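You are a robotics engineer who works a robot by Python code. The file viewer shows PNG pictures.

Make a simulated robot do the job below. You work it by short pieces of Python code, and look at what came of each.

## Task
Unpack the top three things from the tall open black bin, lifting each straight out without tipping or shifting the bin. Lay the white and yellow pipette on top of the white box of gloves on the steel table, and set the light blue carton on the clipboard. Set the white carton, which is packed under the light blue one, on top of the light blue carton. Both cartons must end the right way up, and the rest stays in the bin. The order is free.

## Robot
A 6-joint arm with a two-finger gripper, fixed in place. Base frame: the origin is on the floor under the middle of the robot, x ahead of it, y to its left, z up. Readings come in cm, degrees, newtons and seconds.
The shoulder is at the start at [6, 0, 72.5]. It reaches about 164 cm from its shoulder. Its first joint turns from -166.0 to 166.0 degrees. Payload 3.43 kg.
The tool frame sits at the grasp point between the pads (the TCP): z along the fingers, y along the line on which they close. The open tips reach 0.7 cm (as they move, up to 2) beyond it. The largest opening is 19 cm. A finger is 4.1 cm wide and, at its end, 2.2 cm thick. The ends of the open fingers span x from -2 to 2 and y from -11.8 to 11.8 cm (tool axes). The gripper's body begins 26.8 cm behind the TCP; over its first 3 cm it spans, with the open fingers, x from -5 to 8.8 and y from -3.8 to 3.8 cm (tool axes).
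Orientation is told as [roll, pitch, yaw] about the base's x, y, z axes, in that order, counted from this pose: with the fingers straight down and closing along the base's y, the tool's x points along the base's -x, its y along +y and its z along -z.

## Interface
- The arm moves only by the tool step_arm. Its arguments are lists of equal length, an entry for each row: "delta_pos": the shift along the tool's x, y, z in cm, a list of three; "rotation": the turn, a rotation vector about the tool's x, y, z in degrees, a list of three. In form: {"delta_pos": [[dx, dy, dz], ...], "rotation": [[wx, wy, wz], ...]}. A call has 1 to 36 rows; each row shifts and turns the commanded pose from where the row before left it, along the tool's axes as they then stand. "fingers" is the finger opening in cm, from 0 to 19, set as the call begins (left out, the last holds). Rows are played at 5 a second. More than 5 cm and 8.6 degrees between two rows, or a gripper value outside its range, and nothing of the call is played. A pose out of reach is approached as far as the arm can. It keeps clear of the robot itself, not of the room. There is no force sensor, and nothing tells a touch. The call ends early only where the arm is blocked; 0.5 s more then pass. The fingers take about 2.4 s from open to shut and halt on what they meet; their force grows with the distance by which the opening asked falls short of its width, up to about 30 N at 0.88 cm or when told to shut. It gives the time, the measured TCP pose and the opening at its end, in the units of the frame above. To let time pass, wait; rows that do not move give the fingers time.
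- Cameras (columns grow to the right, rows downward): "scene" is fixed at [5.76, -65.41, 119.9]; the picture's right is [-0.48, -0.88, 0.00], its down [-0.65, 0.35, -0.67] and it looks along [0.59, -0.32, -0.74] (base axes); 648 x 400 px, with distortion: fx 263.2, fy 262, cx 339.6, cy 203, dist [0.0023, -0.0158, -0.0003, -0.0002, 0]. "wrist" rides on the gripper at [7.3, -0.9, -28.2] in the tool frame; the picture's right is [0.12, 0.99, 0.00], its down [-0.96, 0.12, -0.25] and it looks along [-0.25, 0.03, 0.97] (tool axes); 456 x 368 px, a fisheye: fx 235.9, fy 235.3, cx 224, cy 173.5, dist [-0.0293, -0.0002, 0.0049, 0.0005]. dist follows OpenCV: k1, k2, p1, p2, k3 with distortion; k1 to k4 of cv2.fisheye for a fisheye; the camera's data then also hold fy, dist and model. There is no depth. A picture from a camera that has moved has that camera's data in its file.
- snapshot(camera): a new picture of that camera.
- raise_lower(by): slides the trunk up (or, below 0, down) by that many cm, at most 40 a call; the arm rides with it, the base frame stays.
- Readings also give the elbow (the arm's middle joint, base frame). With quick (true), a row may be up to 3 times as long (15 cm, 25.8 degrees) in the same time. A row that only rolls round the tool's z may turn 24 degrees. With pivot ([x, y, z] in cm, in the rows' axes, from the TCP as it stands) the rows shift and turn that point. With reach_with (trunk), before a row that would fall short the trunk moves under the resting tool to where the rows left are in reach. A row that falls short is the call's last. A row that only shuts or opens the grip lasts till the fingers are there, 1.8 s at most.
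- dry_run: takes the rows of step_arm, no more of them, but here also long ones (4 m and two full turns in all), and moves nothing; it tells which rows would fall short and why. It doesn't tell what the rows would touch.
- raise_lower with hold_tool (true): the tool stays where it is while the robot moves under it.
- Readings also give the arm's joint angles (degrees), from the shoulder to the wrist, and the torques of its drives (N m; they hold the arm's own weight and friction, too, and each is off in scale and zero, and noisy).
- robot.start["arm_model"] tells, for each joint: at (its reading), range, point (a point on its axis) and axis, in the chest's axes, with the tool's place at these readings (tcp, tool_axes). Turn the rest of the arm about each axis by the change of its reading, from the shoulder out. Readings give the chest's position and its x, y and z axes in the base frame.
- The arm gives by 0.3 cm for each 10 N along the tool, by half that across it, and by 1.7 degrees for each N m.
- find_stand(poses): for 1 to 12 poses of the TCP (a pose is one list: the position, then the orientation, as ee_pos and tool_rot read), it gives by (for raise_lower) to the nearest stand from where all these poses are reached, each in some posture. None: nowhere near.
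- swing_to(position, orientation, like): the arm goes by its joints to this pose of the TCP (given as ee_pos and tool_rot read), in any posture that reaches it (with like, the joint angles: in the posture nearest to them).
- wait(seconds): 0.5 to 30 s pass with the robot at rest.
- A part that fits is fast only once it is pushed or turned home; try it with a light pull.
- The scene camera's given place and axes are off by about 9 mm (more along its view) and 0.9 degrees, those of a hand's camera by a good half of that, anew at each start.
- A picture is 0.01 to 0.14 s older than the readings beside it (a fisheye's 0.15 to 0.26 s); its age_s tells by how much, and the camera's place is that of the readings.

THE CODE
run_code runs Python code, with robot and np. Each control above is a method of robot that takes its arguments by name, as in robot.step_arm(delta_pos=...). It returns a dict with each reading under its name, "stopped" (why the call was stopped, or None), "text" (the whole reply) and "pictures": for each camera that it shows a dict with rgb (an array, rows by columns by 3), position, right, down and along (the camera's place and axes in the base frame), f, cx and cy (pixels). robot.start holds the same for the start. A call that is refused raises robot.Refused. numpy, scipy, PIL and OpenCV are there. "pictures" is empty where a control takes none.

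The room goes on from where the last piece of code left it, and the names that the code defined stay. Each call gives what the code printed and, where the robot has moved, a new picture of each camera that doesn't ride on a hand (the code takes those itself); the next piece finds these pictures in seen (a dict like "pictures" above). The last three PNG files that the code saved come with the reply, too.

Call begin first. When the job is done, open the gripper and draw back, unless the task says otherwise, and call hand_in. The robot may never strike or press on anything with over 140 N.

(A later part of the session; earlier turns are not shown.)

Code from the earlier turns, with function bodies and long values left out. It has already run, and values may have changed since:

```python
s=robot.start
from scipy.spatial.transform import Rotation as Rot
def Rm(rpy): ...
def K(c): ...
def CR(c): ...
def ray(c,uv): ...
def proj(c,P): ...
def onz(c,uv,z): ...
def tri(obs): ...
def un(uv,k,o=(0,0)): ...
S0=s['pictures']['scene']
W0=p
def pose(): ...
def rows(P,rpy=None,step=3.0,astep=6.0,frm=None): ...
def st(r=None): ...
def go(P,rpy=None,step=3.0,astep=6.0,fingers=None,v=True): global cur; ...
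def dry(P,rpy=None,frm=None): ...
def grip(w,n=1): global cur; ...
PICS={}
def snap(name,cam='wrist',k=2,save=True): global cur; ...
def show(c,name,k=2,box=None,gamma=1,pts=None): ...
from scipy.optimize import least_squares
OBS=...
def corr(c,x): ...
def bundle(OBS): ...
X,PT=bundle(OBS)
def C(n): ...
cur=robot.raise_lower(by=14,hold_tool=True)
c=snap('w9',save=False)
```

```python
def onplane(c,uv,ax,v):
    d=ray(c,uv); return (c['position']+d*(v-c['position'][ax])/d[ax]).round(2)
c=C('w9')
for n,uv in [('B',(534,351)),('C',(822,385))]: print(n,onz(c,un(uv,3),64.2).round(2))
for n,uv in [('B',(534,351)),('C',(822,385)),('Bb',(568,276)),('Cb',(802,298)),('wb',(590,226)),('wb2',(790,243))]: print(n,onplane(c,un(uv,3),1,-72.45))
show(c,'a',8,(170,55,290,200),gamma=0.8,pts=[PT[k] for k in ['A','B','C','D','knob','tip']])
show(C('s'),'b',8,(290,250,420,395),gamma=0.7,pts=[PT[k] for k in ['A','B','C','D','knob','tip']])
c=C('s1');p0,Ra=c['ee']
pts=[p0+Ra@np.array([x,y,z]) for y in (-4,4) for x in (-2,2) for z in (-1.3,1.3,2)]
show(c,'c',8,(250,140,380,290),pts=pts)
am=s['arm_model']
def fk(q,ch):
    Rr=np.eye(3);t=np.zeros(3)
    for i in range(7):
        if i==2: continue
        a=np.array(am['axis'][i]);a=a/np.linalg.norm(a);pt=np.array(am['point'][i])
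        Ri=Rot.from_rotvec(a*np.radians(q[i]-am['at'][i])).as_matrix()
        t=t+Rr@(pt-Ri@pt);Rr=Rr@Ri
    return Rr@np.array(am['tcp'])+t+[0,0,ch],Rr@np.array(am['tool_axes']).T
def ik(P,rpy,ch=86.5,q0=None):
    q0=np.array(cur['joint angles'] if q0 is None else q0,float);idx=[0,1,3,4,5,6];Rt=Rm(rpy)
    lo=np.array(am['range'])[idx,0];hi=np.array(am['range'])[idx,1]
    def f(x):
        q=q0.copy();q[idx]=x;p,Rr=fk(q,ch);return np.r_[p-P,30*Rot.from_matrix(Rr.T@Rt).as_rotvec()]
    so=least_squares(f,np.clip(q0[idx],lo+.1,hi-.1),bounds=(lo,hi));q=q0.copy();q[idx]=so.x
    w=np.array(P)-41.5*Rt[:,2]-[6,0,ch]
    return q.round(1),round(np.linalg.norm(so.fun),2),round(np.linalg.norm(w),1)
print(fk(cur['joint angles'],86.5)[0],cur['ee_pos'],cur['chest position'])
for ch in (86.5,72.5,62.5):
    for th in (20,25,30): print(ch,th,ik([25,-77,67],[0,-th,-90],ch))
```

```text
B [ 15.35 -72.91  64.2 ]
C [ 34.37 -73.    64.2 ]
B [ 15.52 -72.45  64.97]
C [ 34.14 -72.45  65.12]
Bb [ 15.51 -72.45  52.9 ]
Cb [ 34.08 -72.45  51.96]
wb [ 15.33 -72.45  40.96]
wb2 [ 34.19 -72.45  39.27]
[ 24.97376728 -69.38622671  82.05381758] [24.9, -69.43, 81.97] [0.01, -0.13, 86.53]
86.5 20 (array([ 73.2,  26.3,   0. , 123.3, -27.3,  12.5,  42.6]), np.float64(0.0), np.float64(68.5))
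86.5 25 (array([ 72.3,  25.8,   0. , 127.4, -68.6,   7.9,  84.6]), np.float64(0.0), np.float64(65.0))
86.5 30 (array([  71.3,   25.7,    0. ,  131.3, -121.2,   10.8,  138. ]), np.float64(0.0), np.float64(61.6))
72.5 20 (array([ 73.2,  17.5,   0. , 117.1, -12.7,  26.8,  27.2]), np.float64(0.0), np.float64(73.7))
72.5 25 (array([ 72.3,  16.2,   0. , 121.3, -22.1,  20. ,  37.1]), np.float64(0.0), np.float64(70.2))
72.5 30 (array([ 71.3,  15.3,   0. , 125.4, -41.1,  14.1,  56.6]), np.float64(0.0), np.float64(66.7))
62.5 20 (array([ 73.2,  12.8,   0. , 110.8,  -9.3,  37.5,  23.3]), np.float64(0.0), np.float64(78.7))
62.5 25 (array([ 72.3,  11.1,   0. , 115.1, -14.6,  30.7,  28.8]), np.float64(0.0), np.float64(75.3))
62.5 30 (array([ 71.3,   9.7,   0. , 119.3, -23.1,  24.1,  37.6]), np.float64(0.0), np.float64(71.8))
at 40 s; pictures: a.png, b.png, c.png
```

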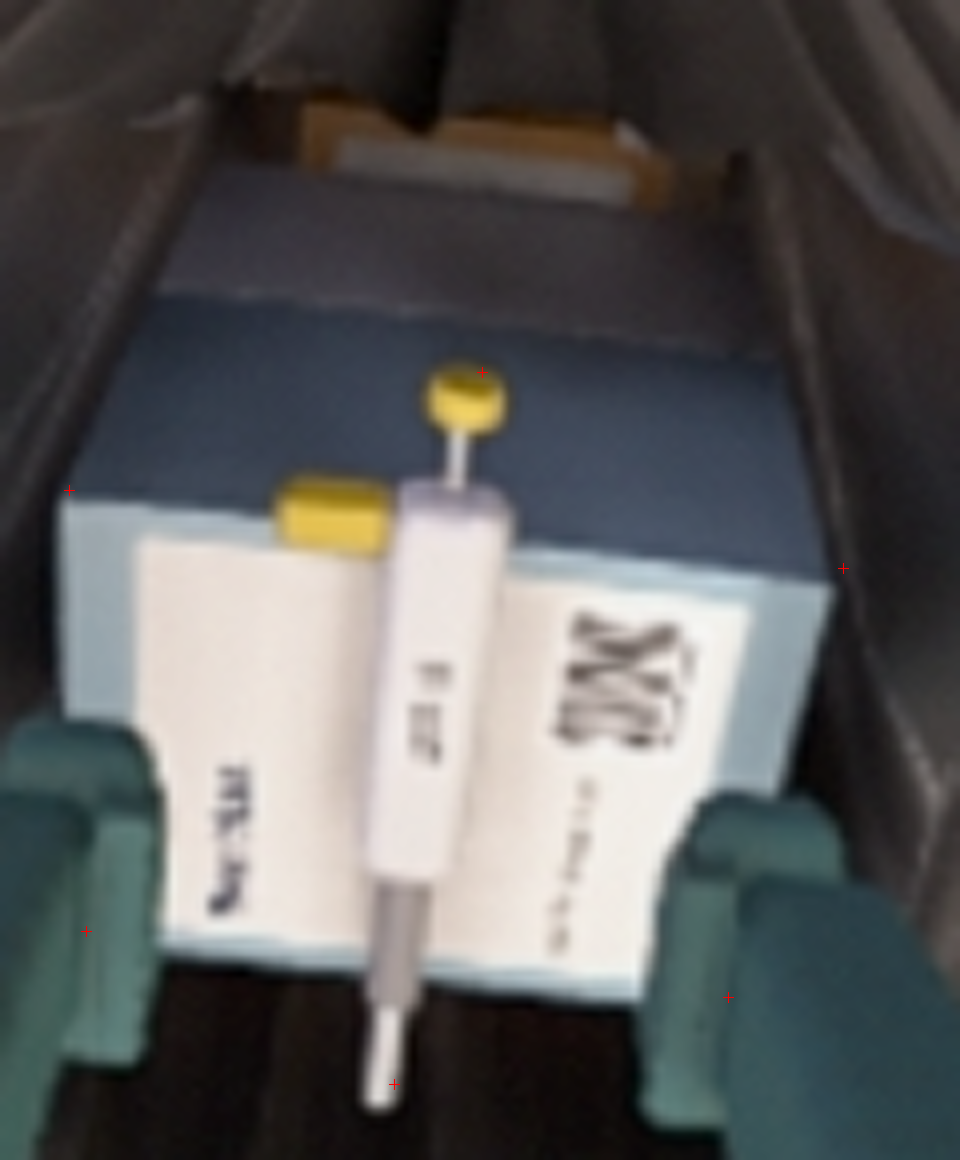

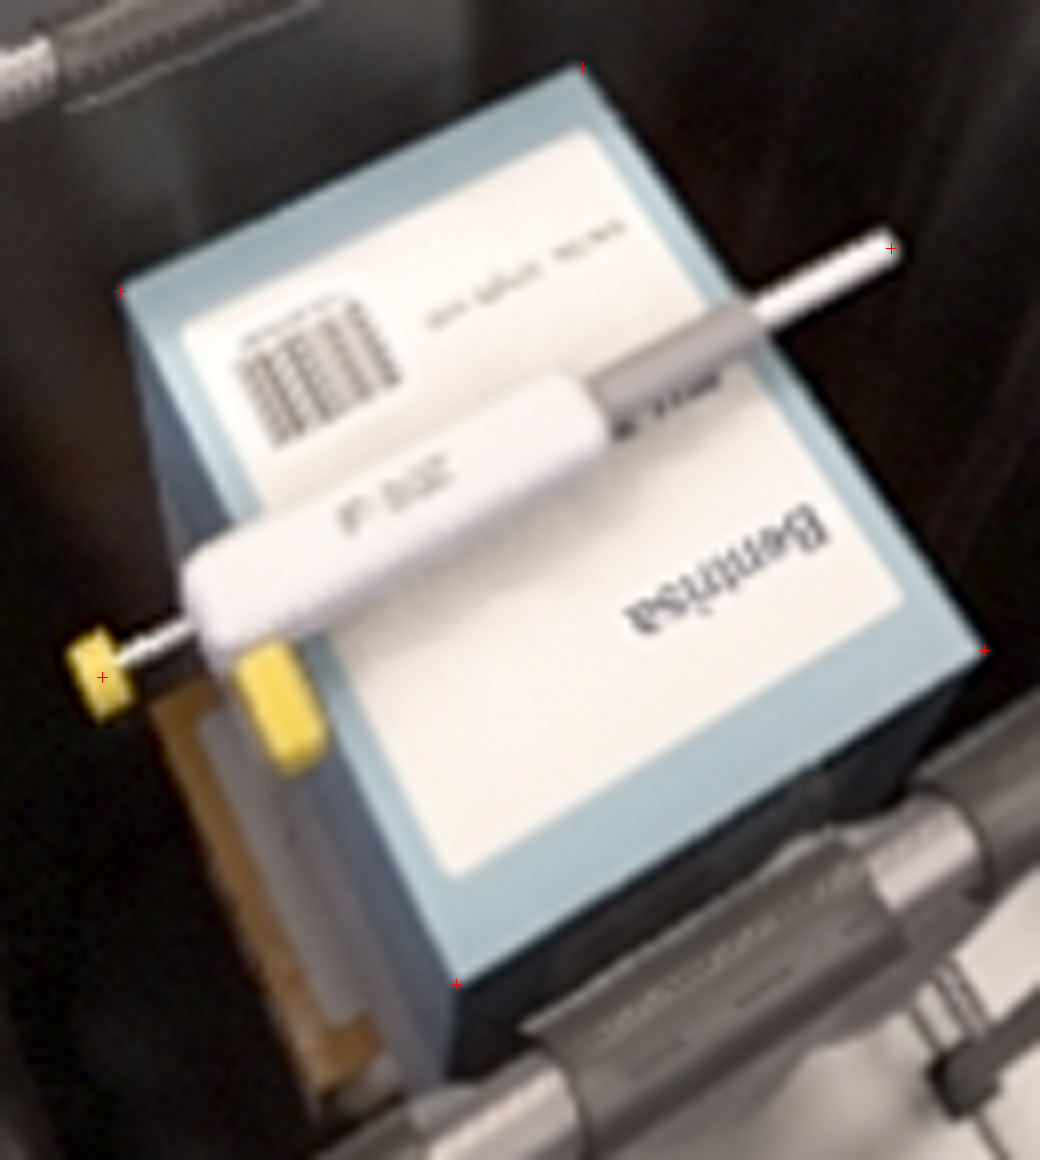

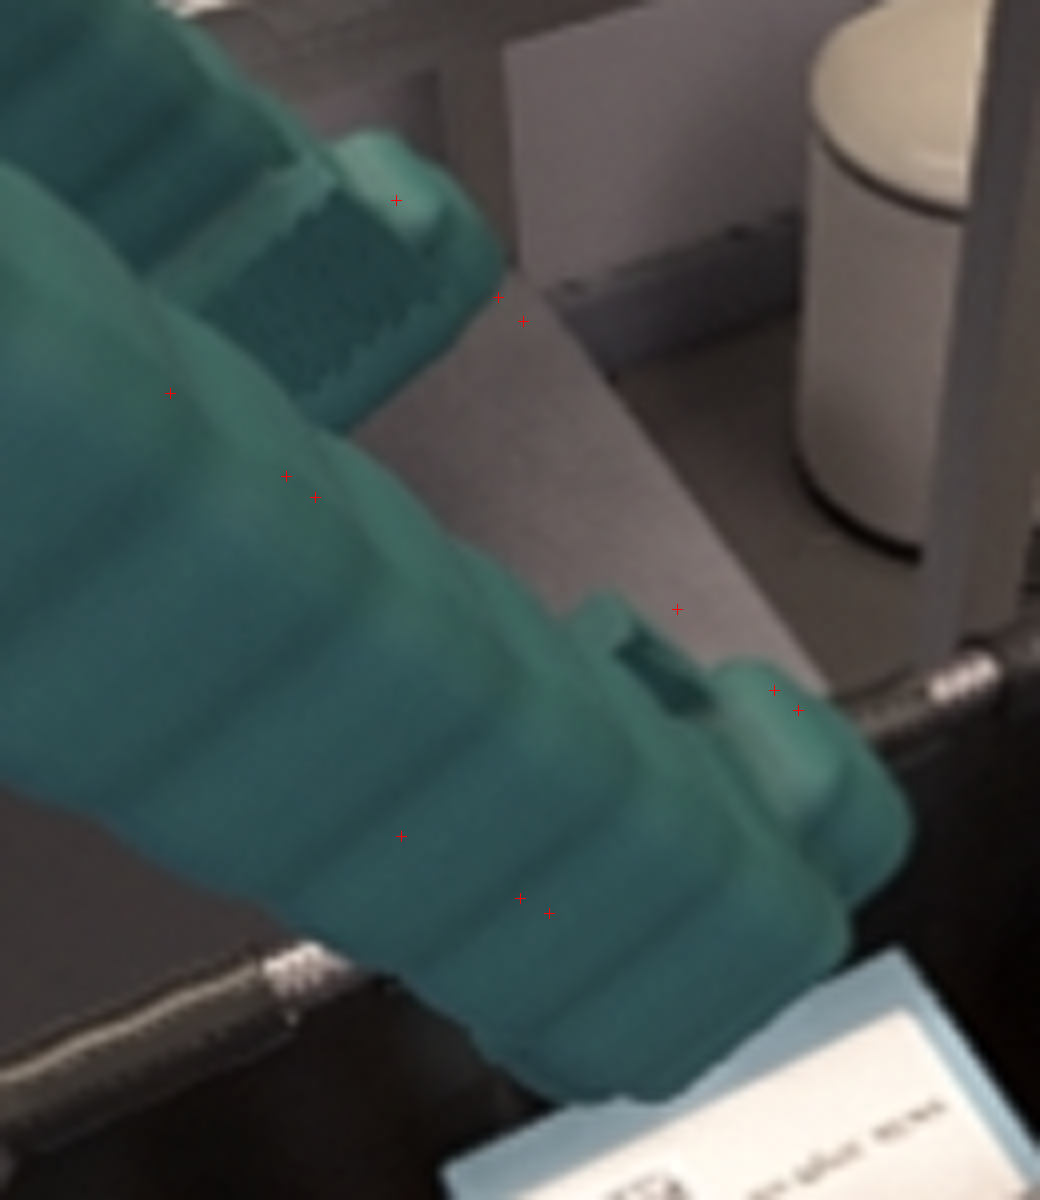

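```python
go([25,-74,86],[0,-20,-90])
cur=robot.raise_lower(by=-23.5,hold_tool=True); st(); print(cur['chest position'])
go([25,-80,78],[0,0,-90],step=2); c=snap('w10',save=False); show(corr(c,X),'w10',6,(150,60,310,240),pts=[PT[k] for k in ['A','B','C','D','knob','tip']])
go([25,-74,75],[0,-30,-90],step=2,astep=4); c=snap('w11',save=False); show(corr(c,X),'w11',6,(150,60,310,240),pts=[PT[k] for k in ['A','B','C','D','knob','tip']])
```

```text
t 41.1 pos [24.74, -74.02, 85.82] rot [0.1, -19.8, -89.8] w 7.95 q [72.7, 13.0, 0.0, 117.2, -11.1, 31.3, 25.7] tq [1.15, -39.34, -0.96, -20.54, 0.41, -0.21, -0.47] elb [12.14, -19.88, 154.48] stop None
t 45.1 pos [24.73, -73.98, 85.87] rot [0.0, -20.2, -89.9] w 7.95 q [72.6, 5.7, 0.0, 98.8, -7.1, 56.4, 20.3] tq [1.91, -31.43, -0.14, -23.9, 0.09, -0.53, -0.06] elb [9.53, -11.32, 132.87] stop None
[-0.07, 0.01, 63.09]
t 46.5 pos [24.92, -79.82, 77.91] rot [0.3, 0.2, -90.2] w 7.95 q [76.8, 22.3, 0.0, 81.1, 0.2, 76.7, 13.4] tq [0.91, -54.32, -0.26, -24.73, 0.36, 0.12, -0.02] elb [13.41, -30.48, 126.75] stop None
t 49.0 pos [25.05, -74.23, 75.13] rot [-0.1, -29.9, -90.0] w 7.95 q [70.2, 4.6, 0.0, 116.3, -19.0, 32.1, 33.6] tq [3.05, -30.77, 0.9, -23.79, 0.11, -0.61, -0.29] elb [9.61, -9.88, 133.32] stop None
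at 49 s; pictures: scene, w10.png, w11.png
```

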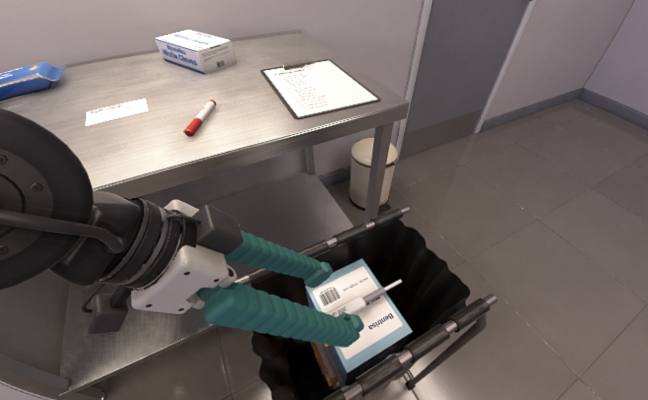

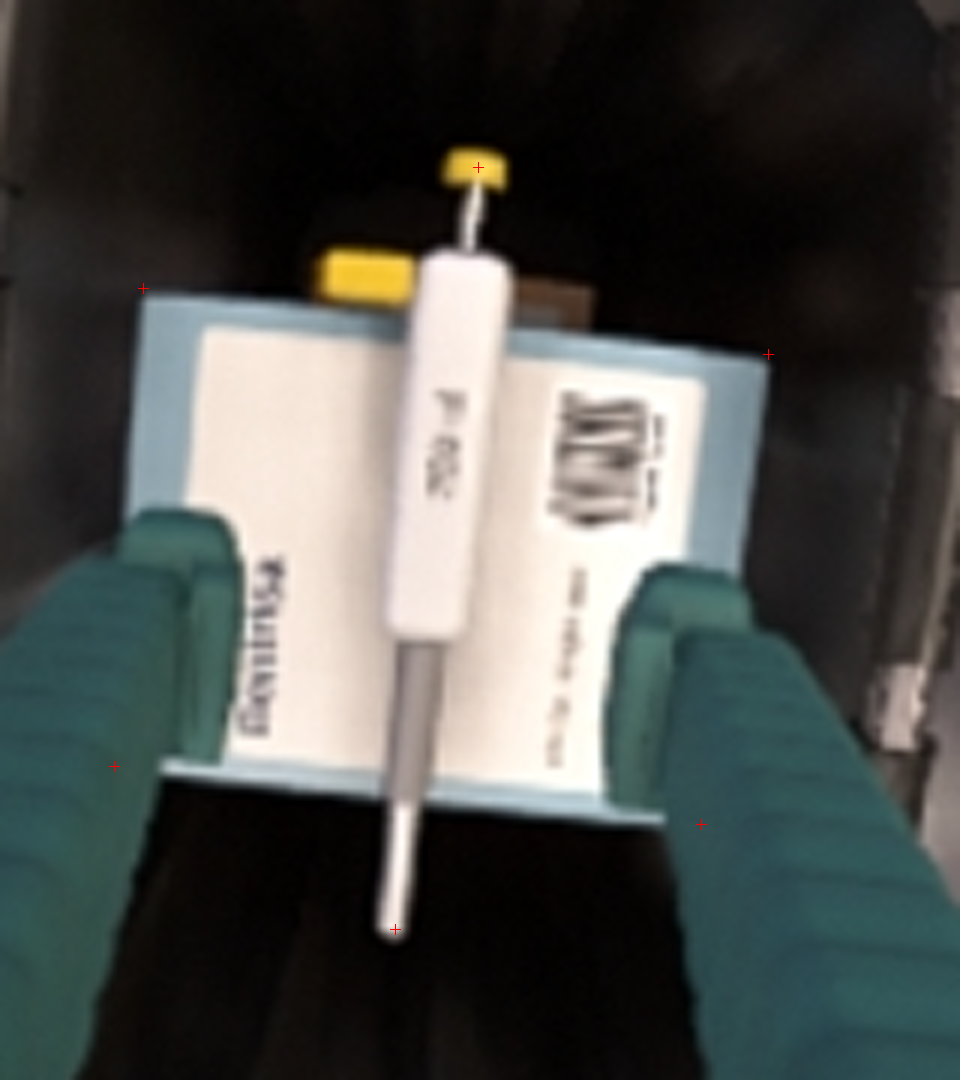

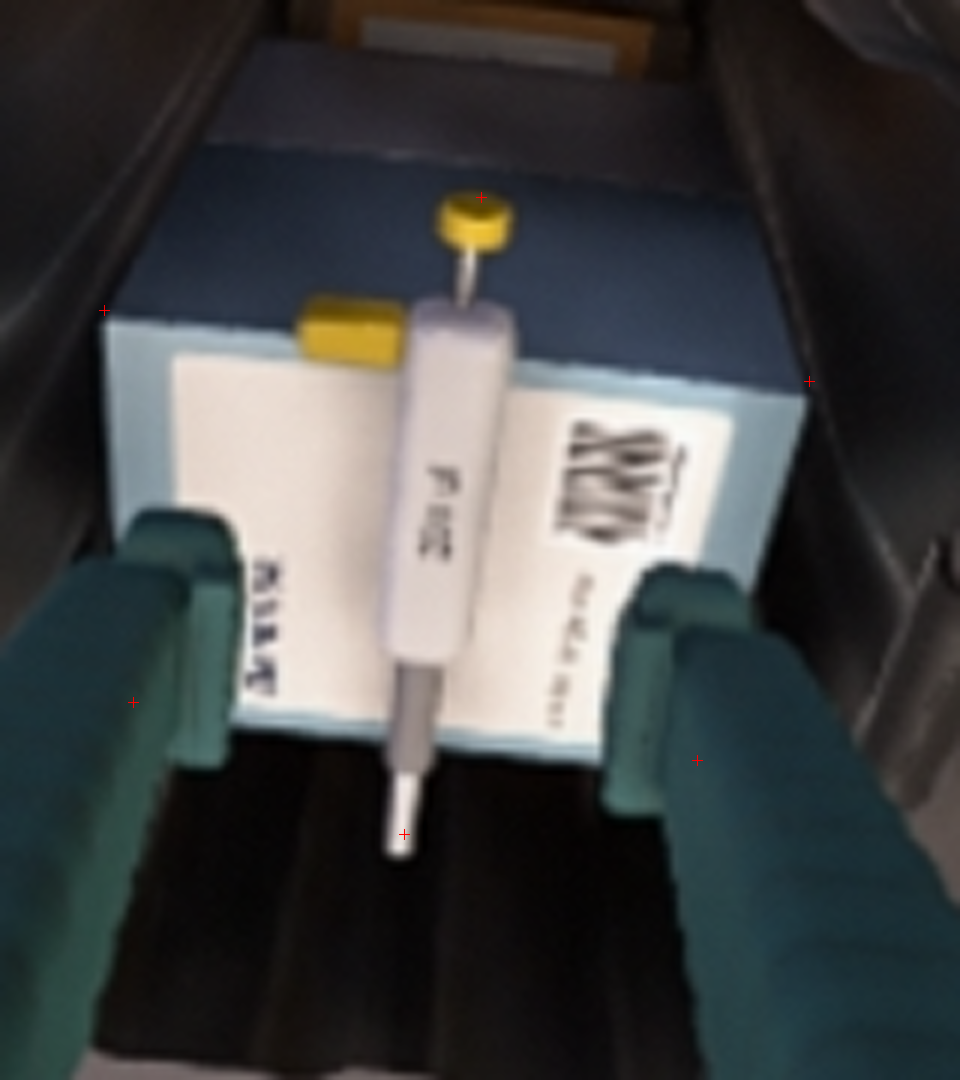

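```python
def add(n,k,uv,z,o=(0,0)):
    u=un(uv,z,o);f=2.5 if k=='s' else 2
    OBS.setdefault(n,{})[k]=((u[0]+.5)*f-.5,(u[1]+.5)*f-.5)
for n,uv in dict(B=(143,295),C=(770,362),knob=(476,170),tip=(392,937),lB=(203,325),lC=(708,380),ptxt=(443,445),hook=(365,276)).items(): add(n,'w10',uv,6,(150,60))
for n,uv in dict(B=(104,320),C=(806,399),knob=(476,222),tip=(398,855),lB=(172,353),lC=(733,414),ptxt=(440,513),hook=(352,338),Bb=(200,144),Cb=(748,203),Wb=(258,42)).items(): add(n,'w11',uv,6,(150,60))
for n,uv in dict(B=(60,499),C=(833,588),knob=(467,400),tip=(378,1107),lB=(136,537),lC=(752,607),ptxt=(428,712),hook=(334,520),Bb=(152,294),Cb=(777,360),Wb=(215,163)).items(): add(n,'w9',uv,8,(170,55))
for n,uv in dict(A=(987,650),B=(456,985),C=(120,287),D=(582,63),knob=(100,674),tip=(895,245),lB=(452,882),lC=(180,327),ptxt=(395,497),hook=(282,700)).items(): add(n,'s',uv,8,(290,250))
for n,uv in dict(cNL=(339,100),cNR=(166,102),cFL=(354,252),cFR=(227,241),tNR=(121,88),g1=(382,315),g2=(436,309),g3=(486,356),g4=(432,359),g2b=(446,277),g1b=(388,284)).items(): add(n,'w8',uv,2)
for n in ['Bb','Cb','Wb']: OBS.pop(n)
def bundle(OBS):
    names=list(OBS)
    ob=[(i,k,np.array(un(uv,2.5 if k=='s' else 2))) for i,n in enumerate(names) for k,uv in OBS[n].items()]
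    ks=sorted(set(o[1] for o in ob));n0=12+6*len(ks)
    P0=np.array([tri([(PICS[k],uv) for j,k,uv in ob if j==i])[0] for i in range(len(names))])
    I={k:[o[0] for o in ob if o[1]==k] for k in ks};U={k:np.array([o[2] for o in ob if o[1]==k]) for k in ks}
    def f(x):
        P=x[n0:].reshape(-1,3);r=[]
        for j,k in enumerate(ks):
            e=x[12+6*j:18+6*j];c=corr(PICS[k],x[:12]+np.r_[e,e*0]);r.append(((proj(c,P[I[k]])-U[k])/0.4).ravel())
        return np.concatenate(r+[x[:6]/0.4,x[6:12]/0.8,x[12:n0]/0.08])
    sol=least_squares(f,np.r_[np.zeros(n0),P0.ravel()],loss='soft_l1')
    x=sol.x;print('corr',x[:12].round(2));r=f(x)[:2*len(ob)].reshape(-1,2)*.4;print('rms',r.std())
    sd=np.sqrt(np.diag(np.linalg.inv(sol.jac.T@sol.jac)))[n0:].reshape(-1,3)
    PT={n:x[n0:].reshape(-1,3)[i] for i,n in enumerate(names)}
    for i,n in enumerate(PT): print(n,PT[n].round(2),sd[i].round(2))
    return x[:12],PT
X,PT=bundle(OBS)
c=C('w11')
for n,uv in dict(B=(104,320),C=(806,399),Bb=(200,144),Cb=(748,203),Wb=(258,42)).items(): print(n,onplane(c,un(uv,6,(150,60)),1,PT['B'][1]))
```

```text
corr [ 0.4   0.41 -0.75 -0.09  0.06  0.31 -0.04 -1.53  1.2   1.02  0.16 -0.42]
rms 0.3423157517250709
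A [ 15.56 -87.63  64.69] [0.08 0.11 0.34]
B [ 15.48 -72.51  64.83] [0.08 0.07 0.19]
C [ 34.44 -72.43  64.85] [0.07 0.07 0.19]
D [ 34.59 -87.57  64.74] [0.09 0.09 0.27]
knob [ 25.   -68.05  66.  ] [0.07 0.07 0.19]
tip [ 25.02 -91.68  66.17] [0.08 0.09 0.2 ]
rNR [  11.99 -102.55   71.81] [0.1  0.18 0.35]
rNL [ 11.99 -57.98  71.52] [0.09 0.12 0.35]
rFL [ 38.05 -57.99  71.7 ] [0.1  0.09 0.25]
rFR [  38.06 -102.82   71.15] [0.13 0.19 0.32]
cNL [ 59.62 -83.47  90.09] [0.11 0.09 0.2 ]
cNR [  58.73 -105.65   90.07] [0.15 0.2  0.24]
cFL [ 90.79 -84.67  90.32] [0.28 0.14 0.27]
cFR [  90.05 -107.24   90.37] [0.31 0.25 0.3 ]
tNR [  55.12 -111.55   89.76] [0.14 0.2  0.25]
estop [  9.91 -19.3   28.97] [0.19 0.48 0.81]
g1 [100.62 -79.84  96.65] [0.43 0.15 0.3 ]
g2 [ 95.83 -70.14  96.22] [0.42 0.16 0.29]
g3 [113.68 -60.12  96.63] [0.75 0.18 0.39]
g4 [118.75 -70.39  96.87] [0.66 0.18 0.35]
g1b [100.95 -80.05  90.13] [0.39 0.16 0.31]
g2b [ 95.27 -69.65  90.5 ] [0.41 0.14 0.31]
lB [ 17.39 -73.37  64.83] [0.08 0.09 0.21]
lC [ 32.6  -73.35  64.77] [0.09 0.09 0.23]
ptxt [ 24.98 -76.03  67.2 ] [0.08 0.09 0.21]
hook [ 22.29 -71.5   66.32] [0.08 0.08 0.21]
B [ 15.5  -72.51  64.81]
C [ 34.42 -72.51  64.7 ]
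Bb [ 15.51 -72.51  52.32]
Cb [ 34.36 -72.51  51.89]
Wb [ 15.48 -72.51  40.8 ]
at 49 s; pictures: none, as the robot has not moved
```

```python
print(ik([106,-70.5,99.5],[0,-30,12],86.5,[40,40,0,30,0,90,-50]),ik([106,-70.5,105],[0,-30,12],86.5,[40,40,0,30,0,90,-50]),ik([105.5,-70.7,103],[0,-30,18],86.5,[40,40,0,30,0,90,-50]))
go([25,-78,71],[0,-30,-90],step=1.5,fingers=6.5)
go([25,-78,67.7],[0,-30,-90],step=0.7)
c=snap('w12',save=False); show(corr(c,X),'w12',6,(150,60,310,240),pts=[PT[k] for k in ['A','B','C','D','knob','tip']])
c=snap('s2','scene',save=False); show(c,'s2',8,(290,250,420,395))
```

```text
(array([ 43.2,  52. ,   0. ,  33.1,  24.8,  77.8, -56.8]), np.float64(0.0), np.float64(119.8)) (array([ 43.2,  56.5,   0. ,  16.6,  24.3,  88.7, -51.8]), np.float64(0.0), np.float64(122.1)) (array([ 44. ,  60.9,   0. ,   9.2,  26.3,  94.1, -56.3]), np.float64(0.2), np.float64(122.7))
t 50.6 pos [25.04, -77.85, 70.88] rot [0.0, -29.9, -89.6] w 6.45 q [71.8, 8.7, 0.0, 116.3, -19.4, 27.5, 33.0] tq [0.22, -35.18, 0.27, -21.18, 0.31, -0.73, 0.01] elb [10.72, -14.73, 132.46] stop None
t 52.1 pos [24.97, -78.17, 67.8] rot [0.0, -30.2, -90.2] w 6.45 q [71.6, 10.3, 0.0, 118.3, -22.9, 24.2, 37.2] tq [2.37, -37.27, -0.23, -21.67, 0.27, -0.67, -0.23] elb [11.49, -16.6, 131.87] stop None
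at 53 s; pictures: scene, w12.png, s2.png
```

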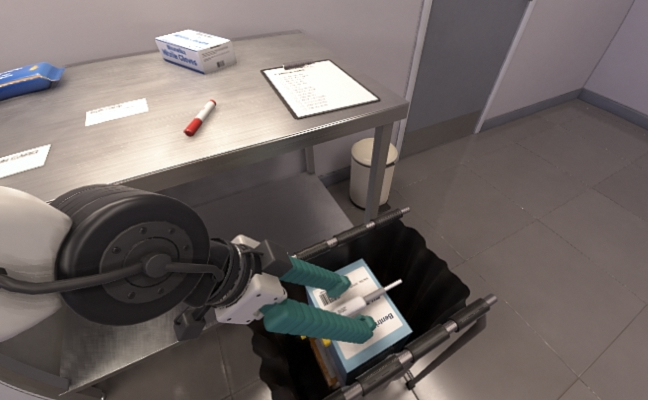

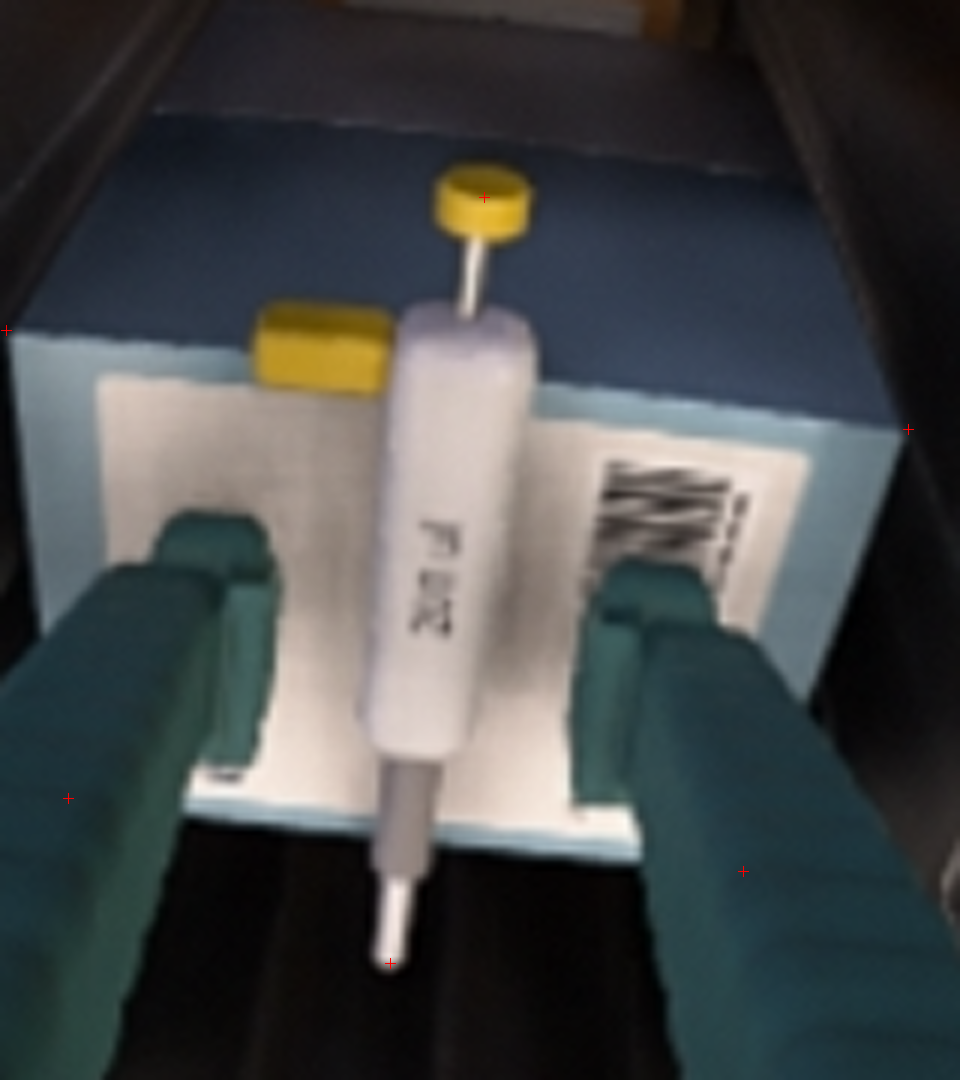

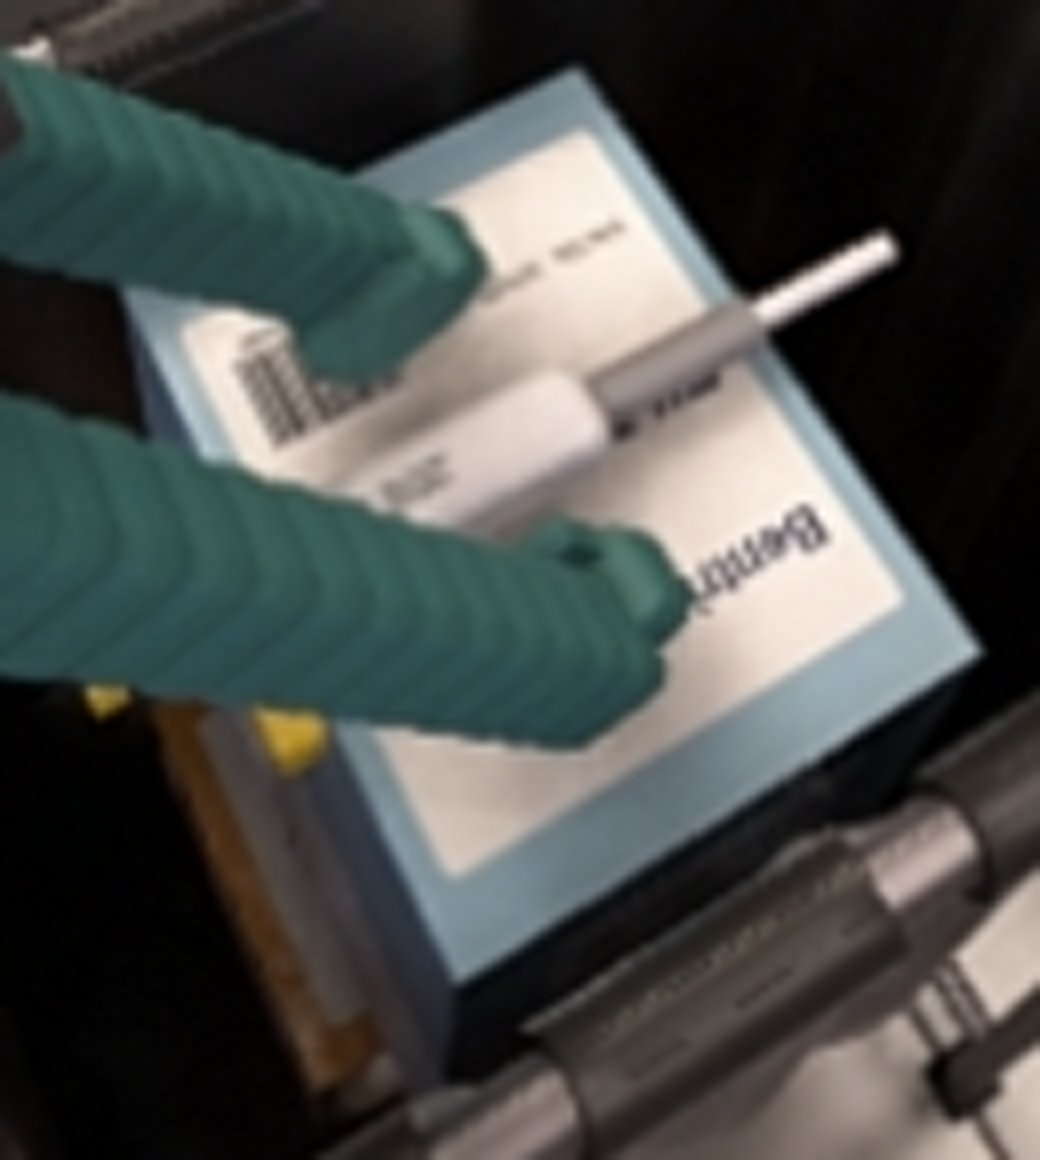

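```python
print(tri([(C('w12'),un((650,562),6,(150,60))),(C('s2'),un((345,376),8,(290,250)))]))
go([25,-78.1,67.6],[0,-30,-90],step=0.5)
grip(3.6); grip(1.2,4)
gz=cur['ee_pos']
c=snap('w13',save=False); show(c,'w13',6,(150,60,310,240))
go([25,-78.1,70.6],[0,-30,-90],step=0.6)
c=snap('w14',save=False); show(c,'w14',6,(150,60,310,240))
```

```text
(array([ 29.51, -76.84,  64.77]), [[-1.3, -0.9], [-0.2, -1.0]])
t 52.9 pos [25.1, -78.0, 67.62] rot [0.0, -30.2, -90.2] w 6.45 q [71.5, 10.3, 0.0, 118.5, -23.2, 24.0, 37.5] tq [1.21, -37.61, 1.0, -22.55, 0.04, -0.88, -0.27] elb [11.49, -16.6, 131.87] stop None
t 53.9 pos [25.1, -78.01, 67.6] rot [0.0, -30.2, -90.2] w 3.58 q [71.5, 10.4, 0.0, 118.5, -23.2, 24.0, 37.5] tq [2.37, -37.28, -1.21, -21.17, 0.24, -0.67, 0.18] elb [11.49, -16.6, 131.87] stop None
t 55.5 pos [25.1, -78.02, 67.57] rot [0.0, -30.2, -90.2] w 2.83 q [71.5, 10.4, 0.0, 118.5, -23.2, 24.0, 37.5] tq [2.2, -37.22, -0.22, -21.33, 0.05, -0.44, -0.04] elb [11.49, -16.6, 131.87] stop None
t 57.6 pos [24.88, -78.12, 70.62] rot [0.0, -30.2, -90.2] w 2.83 q [71.7, 9.0, 0.0, 116.5, -20.3, 27.0, 34.2] tq [1.41, -36.52, -0.09, -22.83, -0.26, -0.93, -0.24] elb [10.96, -14.74, 132.39] stop None
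at 58 s; pictures: scene, w13.png, w14.png
```

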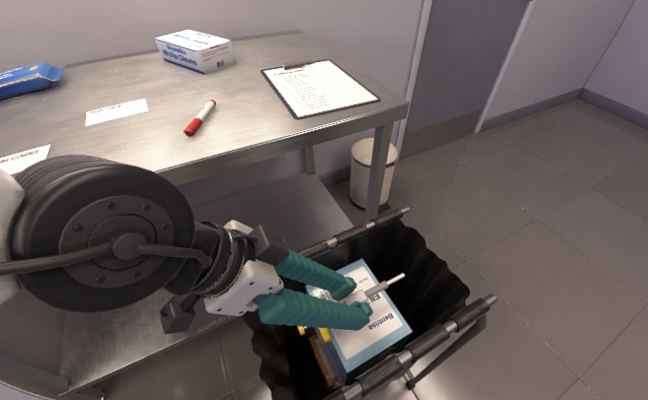

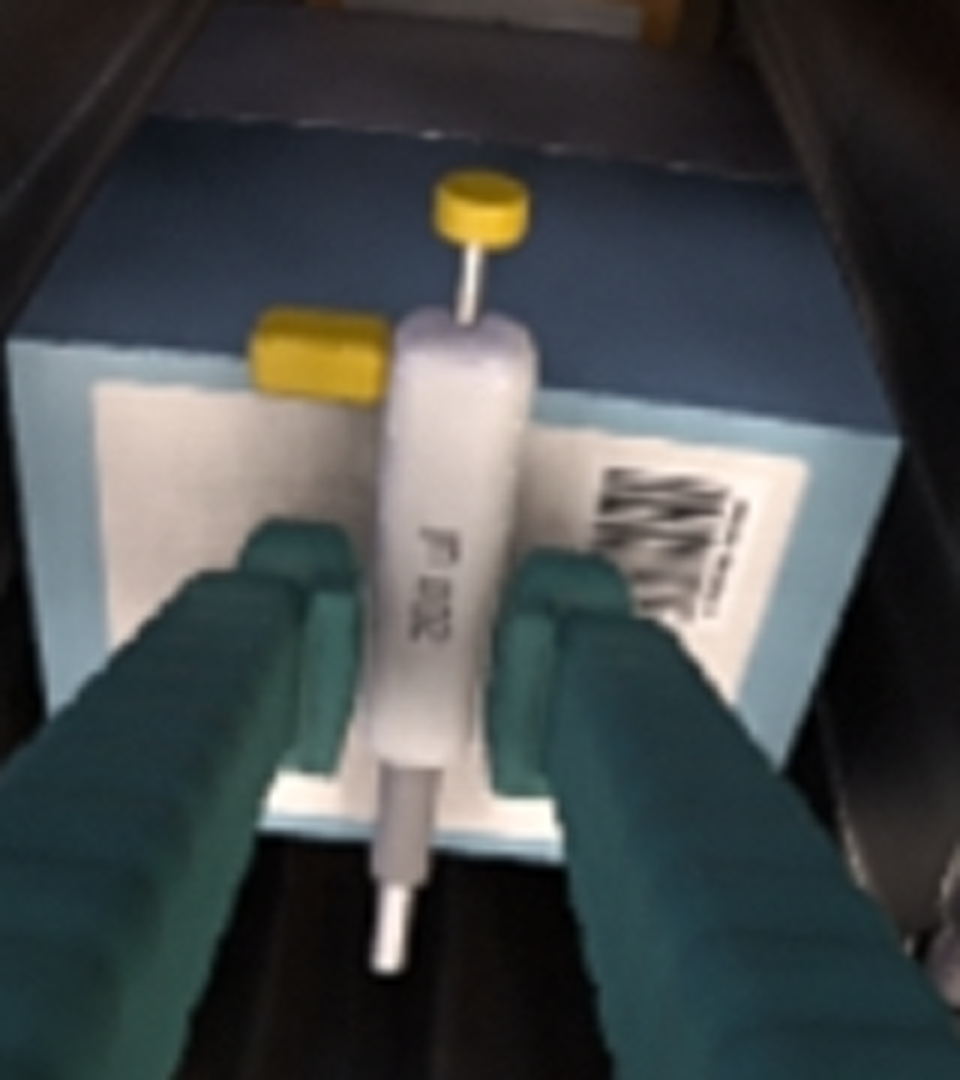

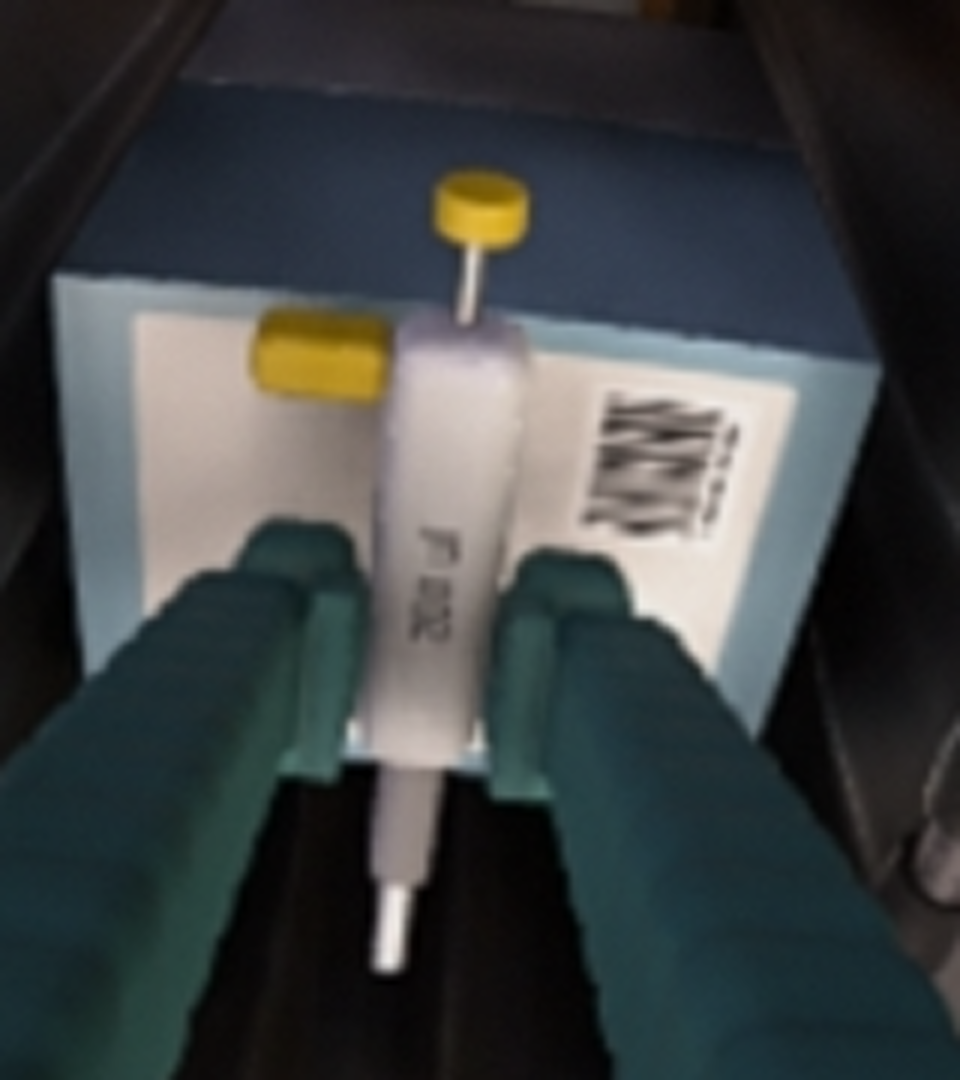

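```python
go([25,-78.1,90],[0,-30,-90],step=2)
cur=robot.raise_lower(by=cur['trunk travel left (down, up)'][1]); st()
go([55,-74,112],[0,-30,-20],step=2.5,astep=4)
go([80,-73,108],[0,-30,8],step=2.5,astep=4)
c=snap('w15',save=False); show(c,'w15',3)
dry([105,-70.8,102.5],[0,-30,8])
```

```text
t 60.5 pos [25.13, -78.3, 90.13] rot [0.0, -29.9, -89.8] w 2.83 q [71.8, 4.0, 0.0, 99.5, -11.7, 48.5, 23.6] tq [0.88, -32.65, 0.37, -25.84, 0.09, -0.61, -0.2] elb [9.23, -9.16, 133.71] stop None
t 63.8 pos [25.24, -78.11, 113.61] rot [0.0, -30.0, -89.9] w 2.83 q [71.7, 3.8, 0.0, 99.5, -11.9, 48.5, 23.7] tq [1.86, -30.82, 0.98, -25.74, 0.26, -0.99, -0.34] elb [9.01, -9.01, 156.47] stop None
t 67.9 pos [54.73, -73.85, 112.02] rot [0.0, -30.0, -19.6] w 2.83 q [66.5, 14.2, 0.0, 87.7, 25.1, 59.1, -56.3] tq [0.94, -44.45, -0.66, -25.62, 0.86, -0.26, -0.14] elb [14.61, -20.27, 153.71] stop None
t 70.5 pos [80.01, -73.27, 108.03] rot [0.5, -30.1, 7.5] w 2.83 q [55.0, 32.1, 0.0, 63.0, 28.2, 72.5, -68.3] tq [-0.78, -68.72, 1.31, -24.95, 1.15, 0.2, 0.3] elb [29.87, -33.94, 143.89] stop None
every row is in reach
at 71 s; pictures: scene, w15.png
```

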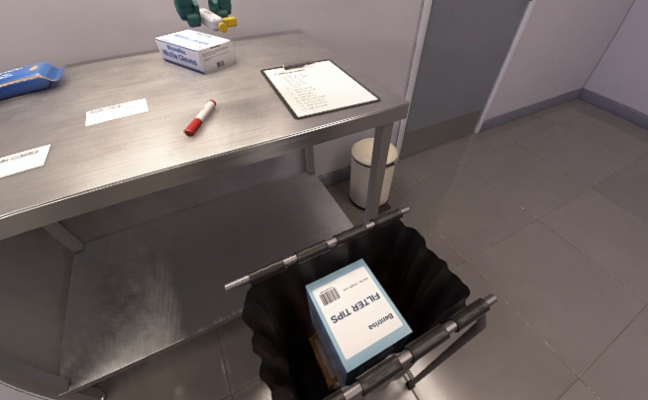

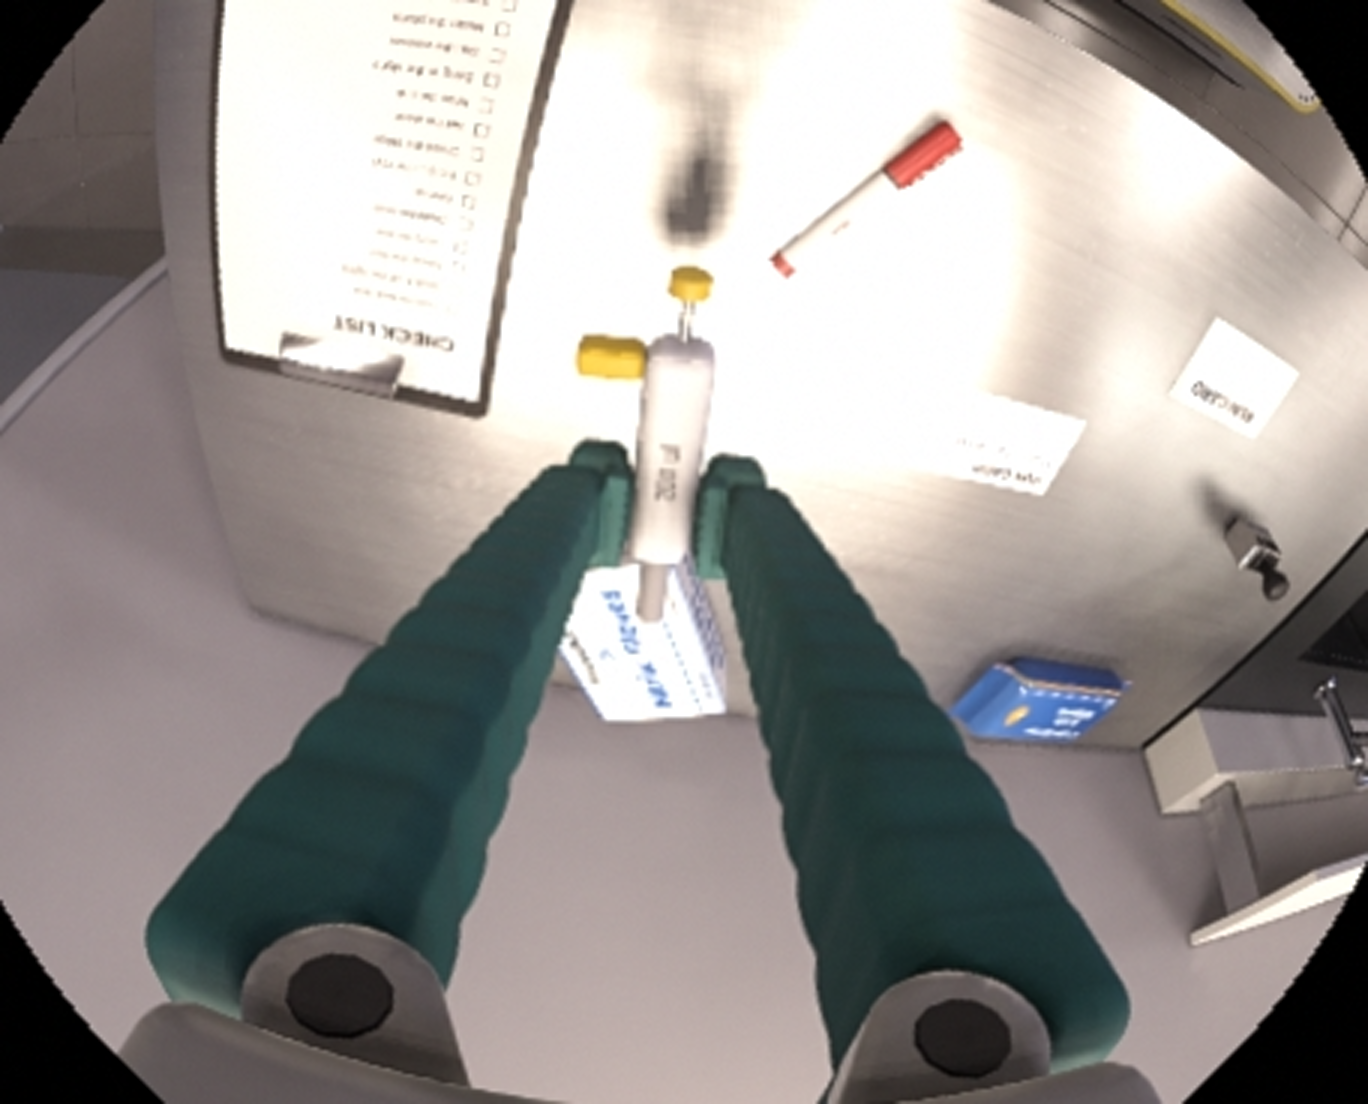

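```python
G=[PT[k] for k in ['g1','g2','g3','g4','g1b','g2b']]
print(cur['trunk travel left (down, up)'],cur['chest position'])
go([92,-82,108],[0,-36,0],step=2,astep=3)
c=snap('w16',save=False); show(C('w16'),'w16',4,(100,60,380,300),pts=G)
go([105,-70.8,104],[0,-32,8],step=1.5,astep=3)
c=snap('w17',save=False); show(C('w17'),'w17',4,(100,60,380,300),pts=G)
c=snap('s3','scene',save=False); show(C('s3'),'s3',8,(130,0,270,90),pts=G)
```

```text
[-24.0, 0.0] [-0.03, -0.12, 86.45]
t 73.2 pos [92.09, -81.98, 107.92] rot [-0.1, -36.0, 0.0] w 2.83 q [53.0, 42.6, 0.0, 45.8, 29.7, 70.6, -57.7] tq [1.83, -84.39, 0.6, -23.8, 1.52, -1.05, -0.17] elb [36.72, -41.06, 135.41] stop None
t 76.5 pos [105.27, -70.69, 103.84] rot [-0.5, -32.5, 8.3] w 2.83 q [43.6, 48.2, 0.0, 37.1, 25.6, 74.6, -54.4] tq [1.26, -86.19, 0.66, -24.19, 0.96, -0.56, -0.03] elb [46.52, -38.75, 130.38] stop None
at 77 s; pictures: scene, w16.png, w17.png, s3.png
```

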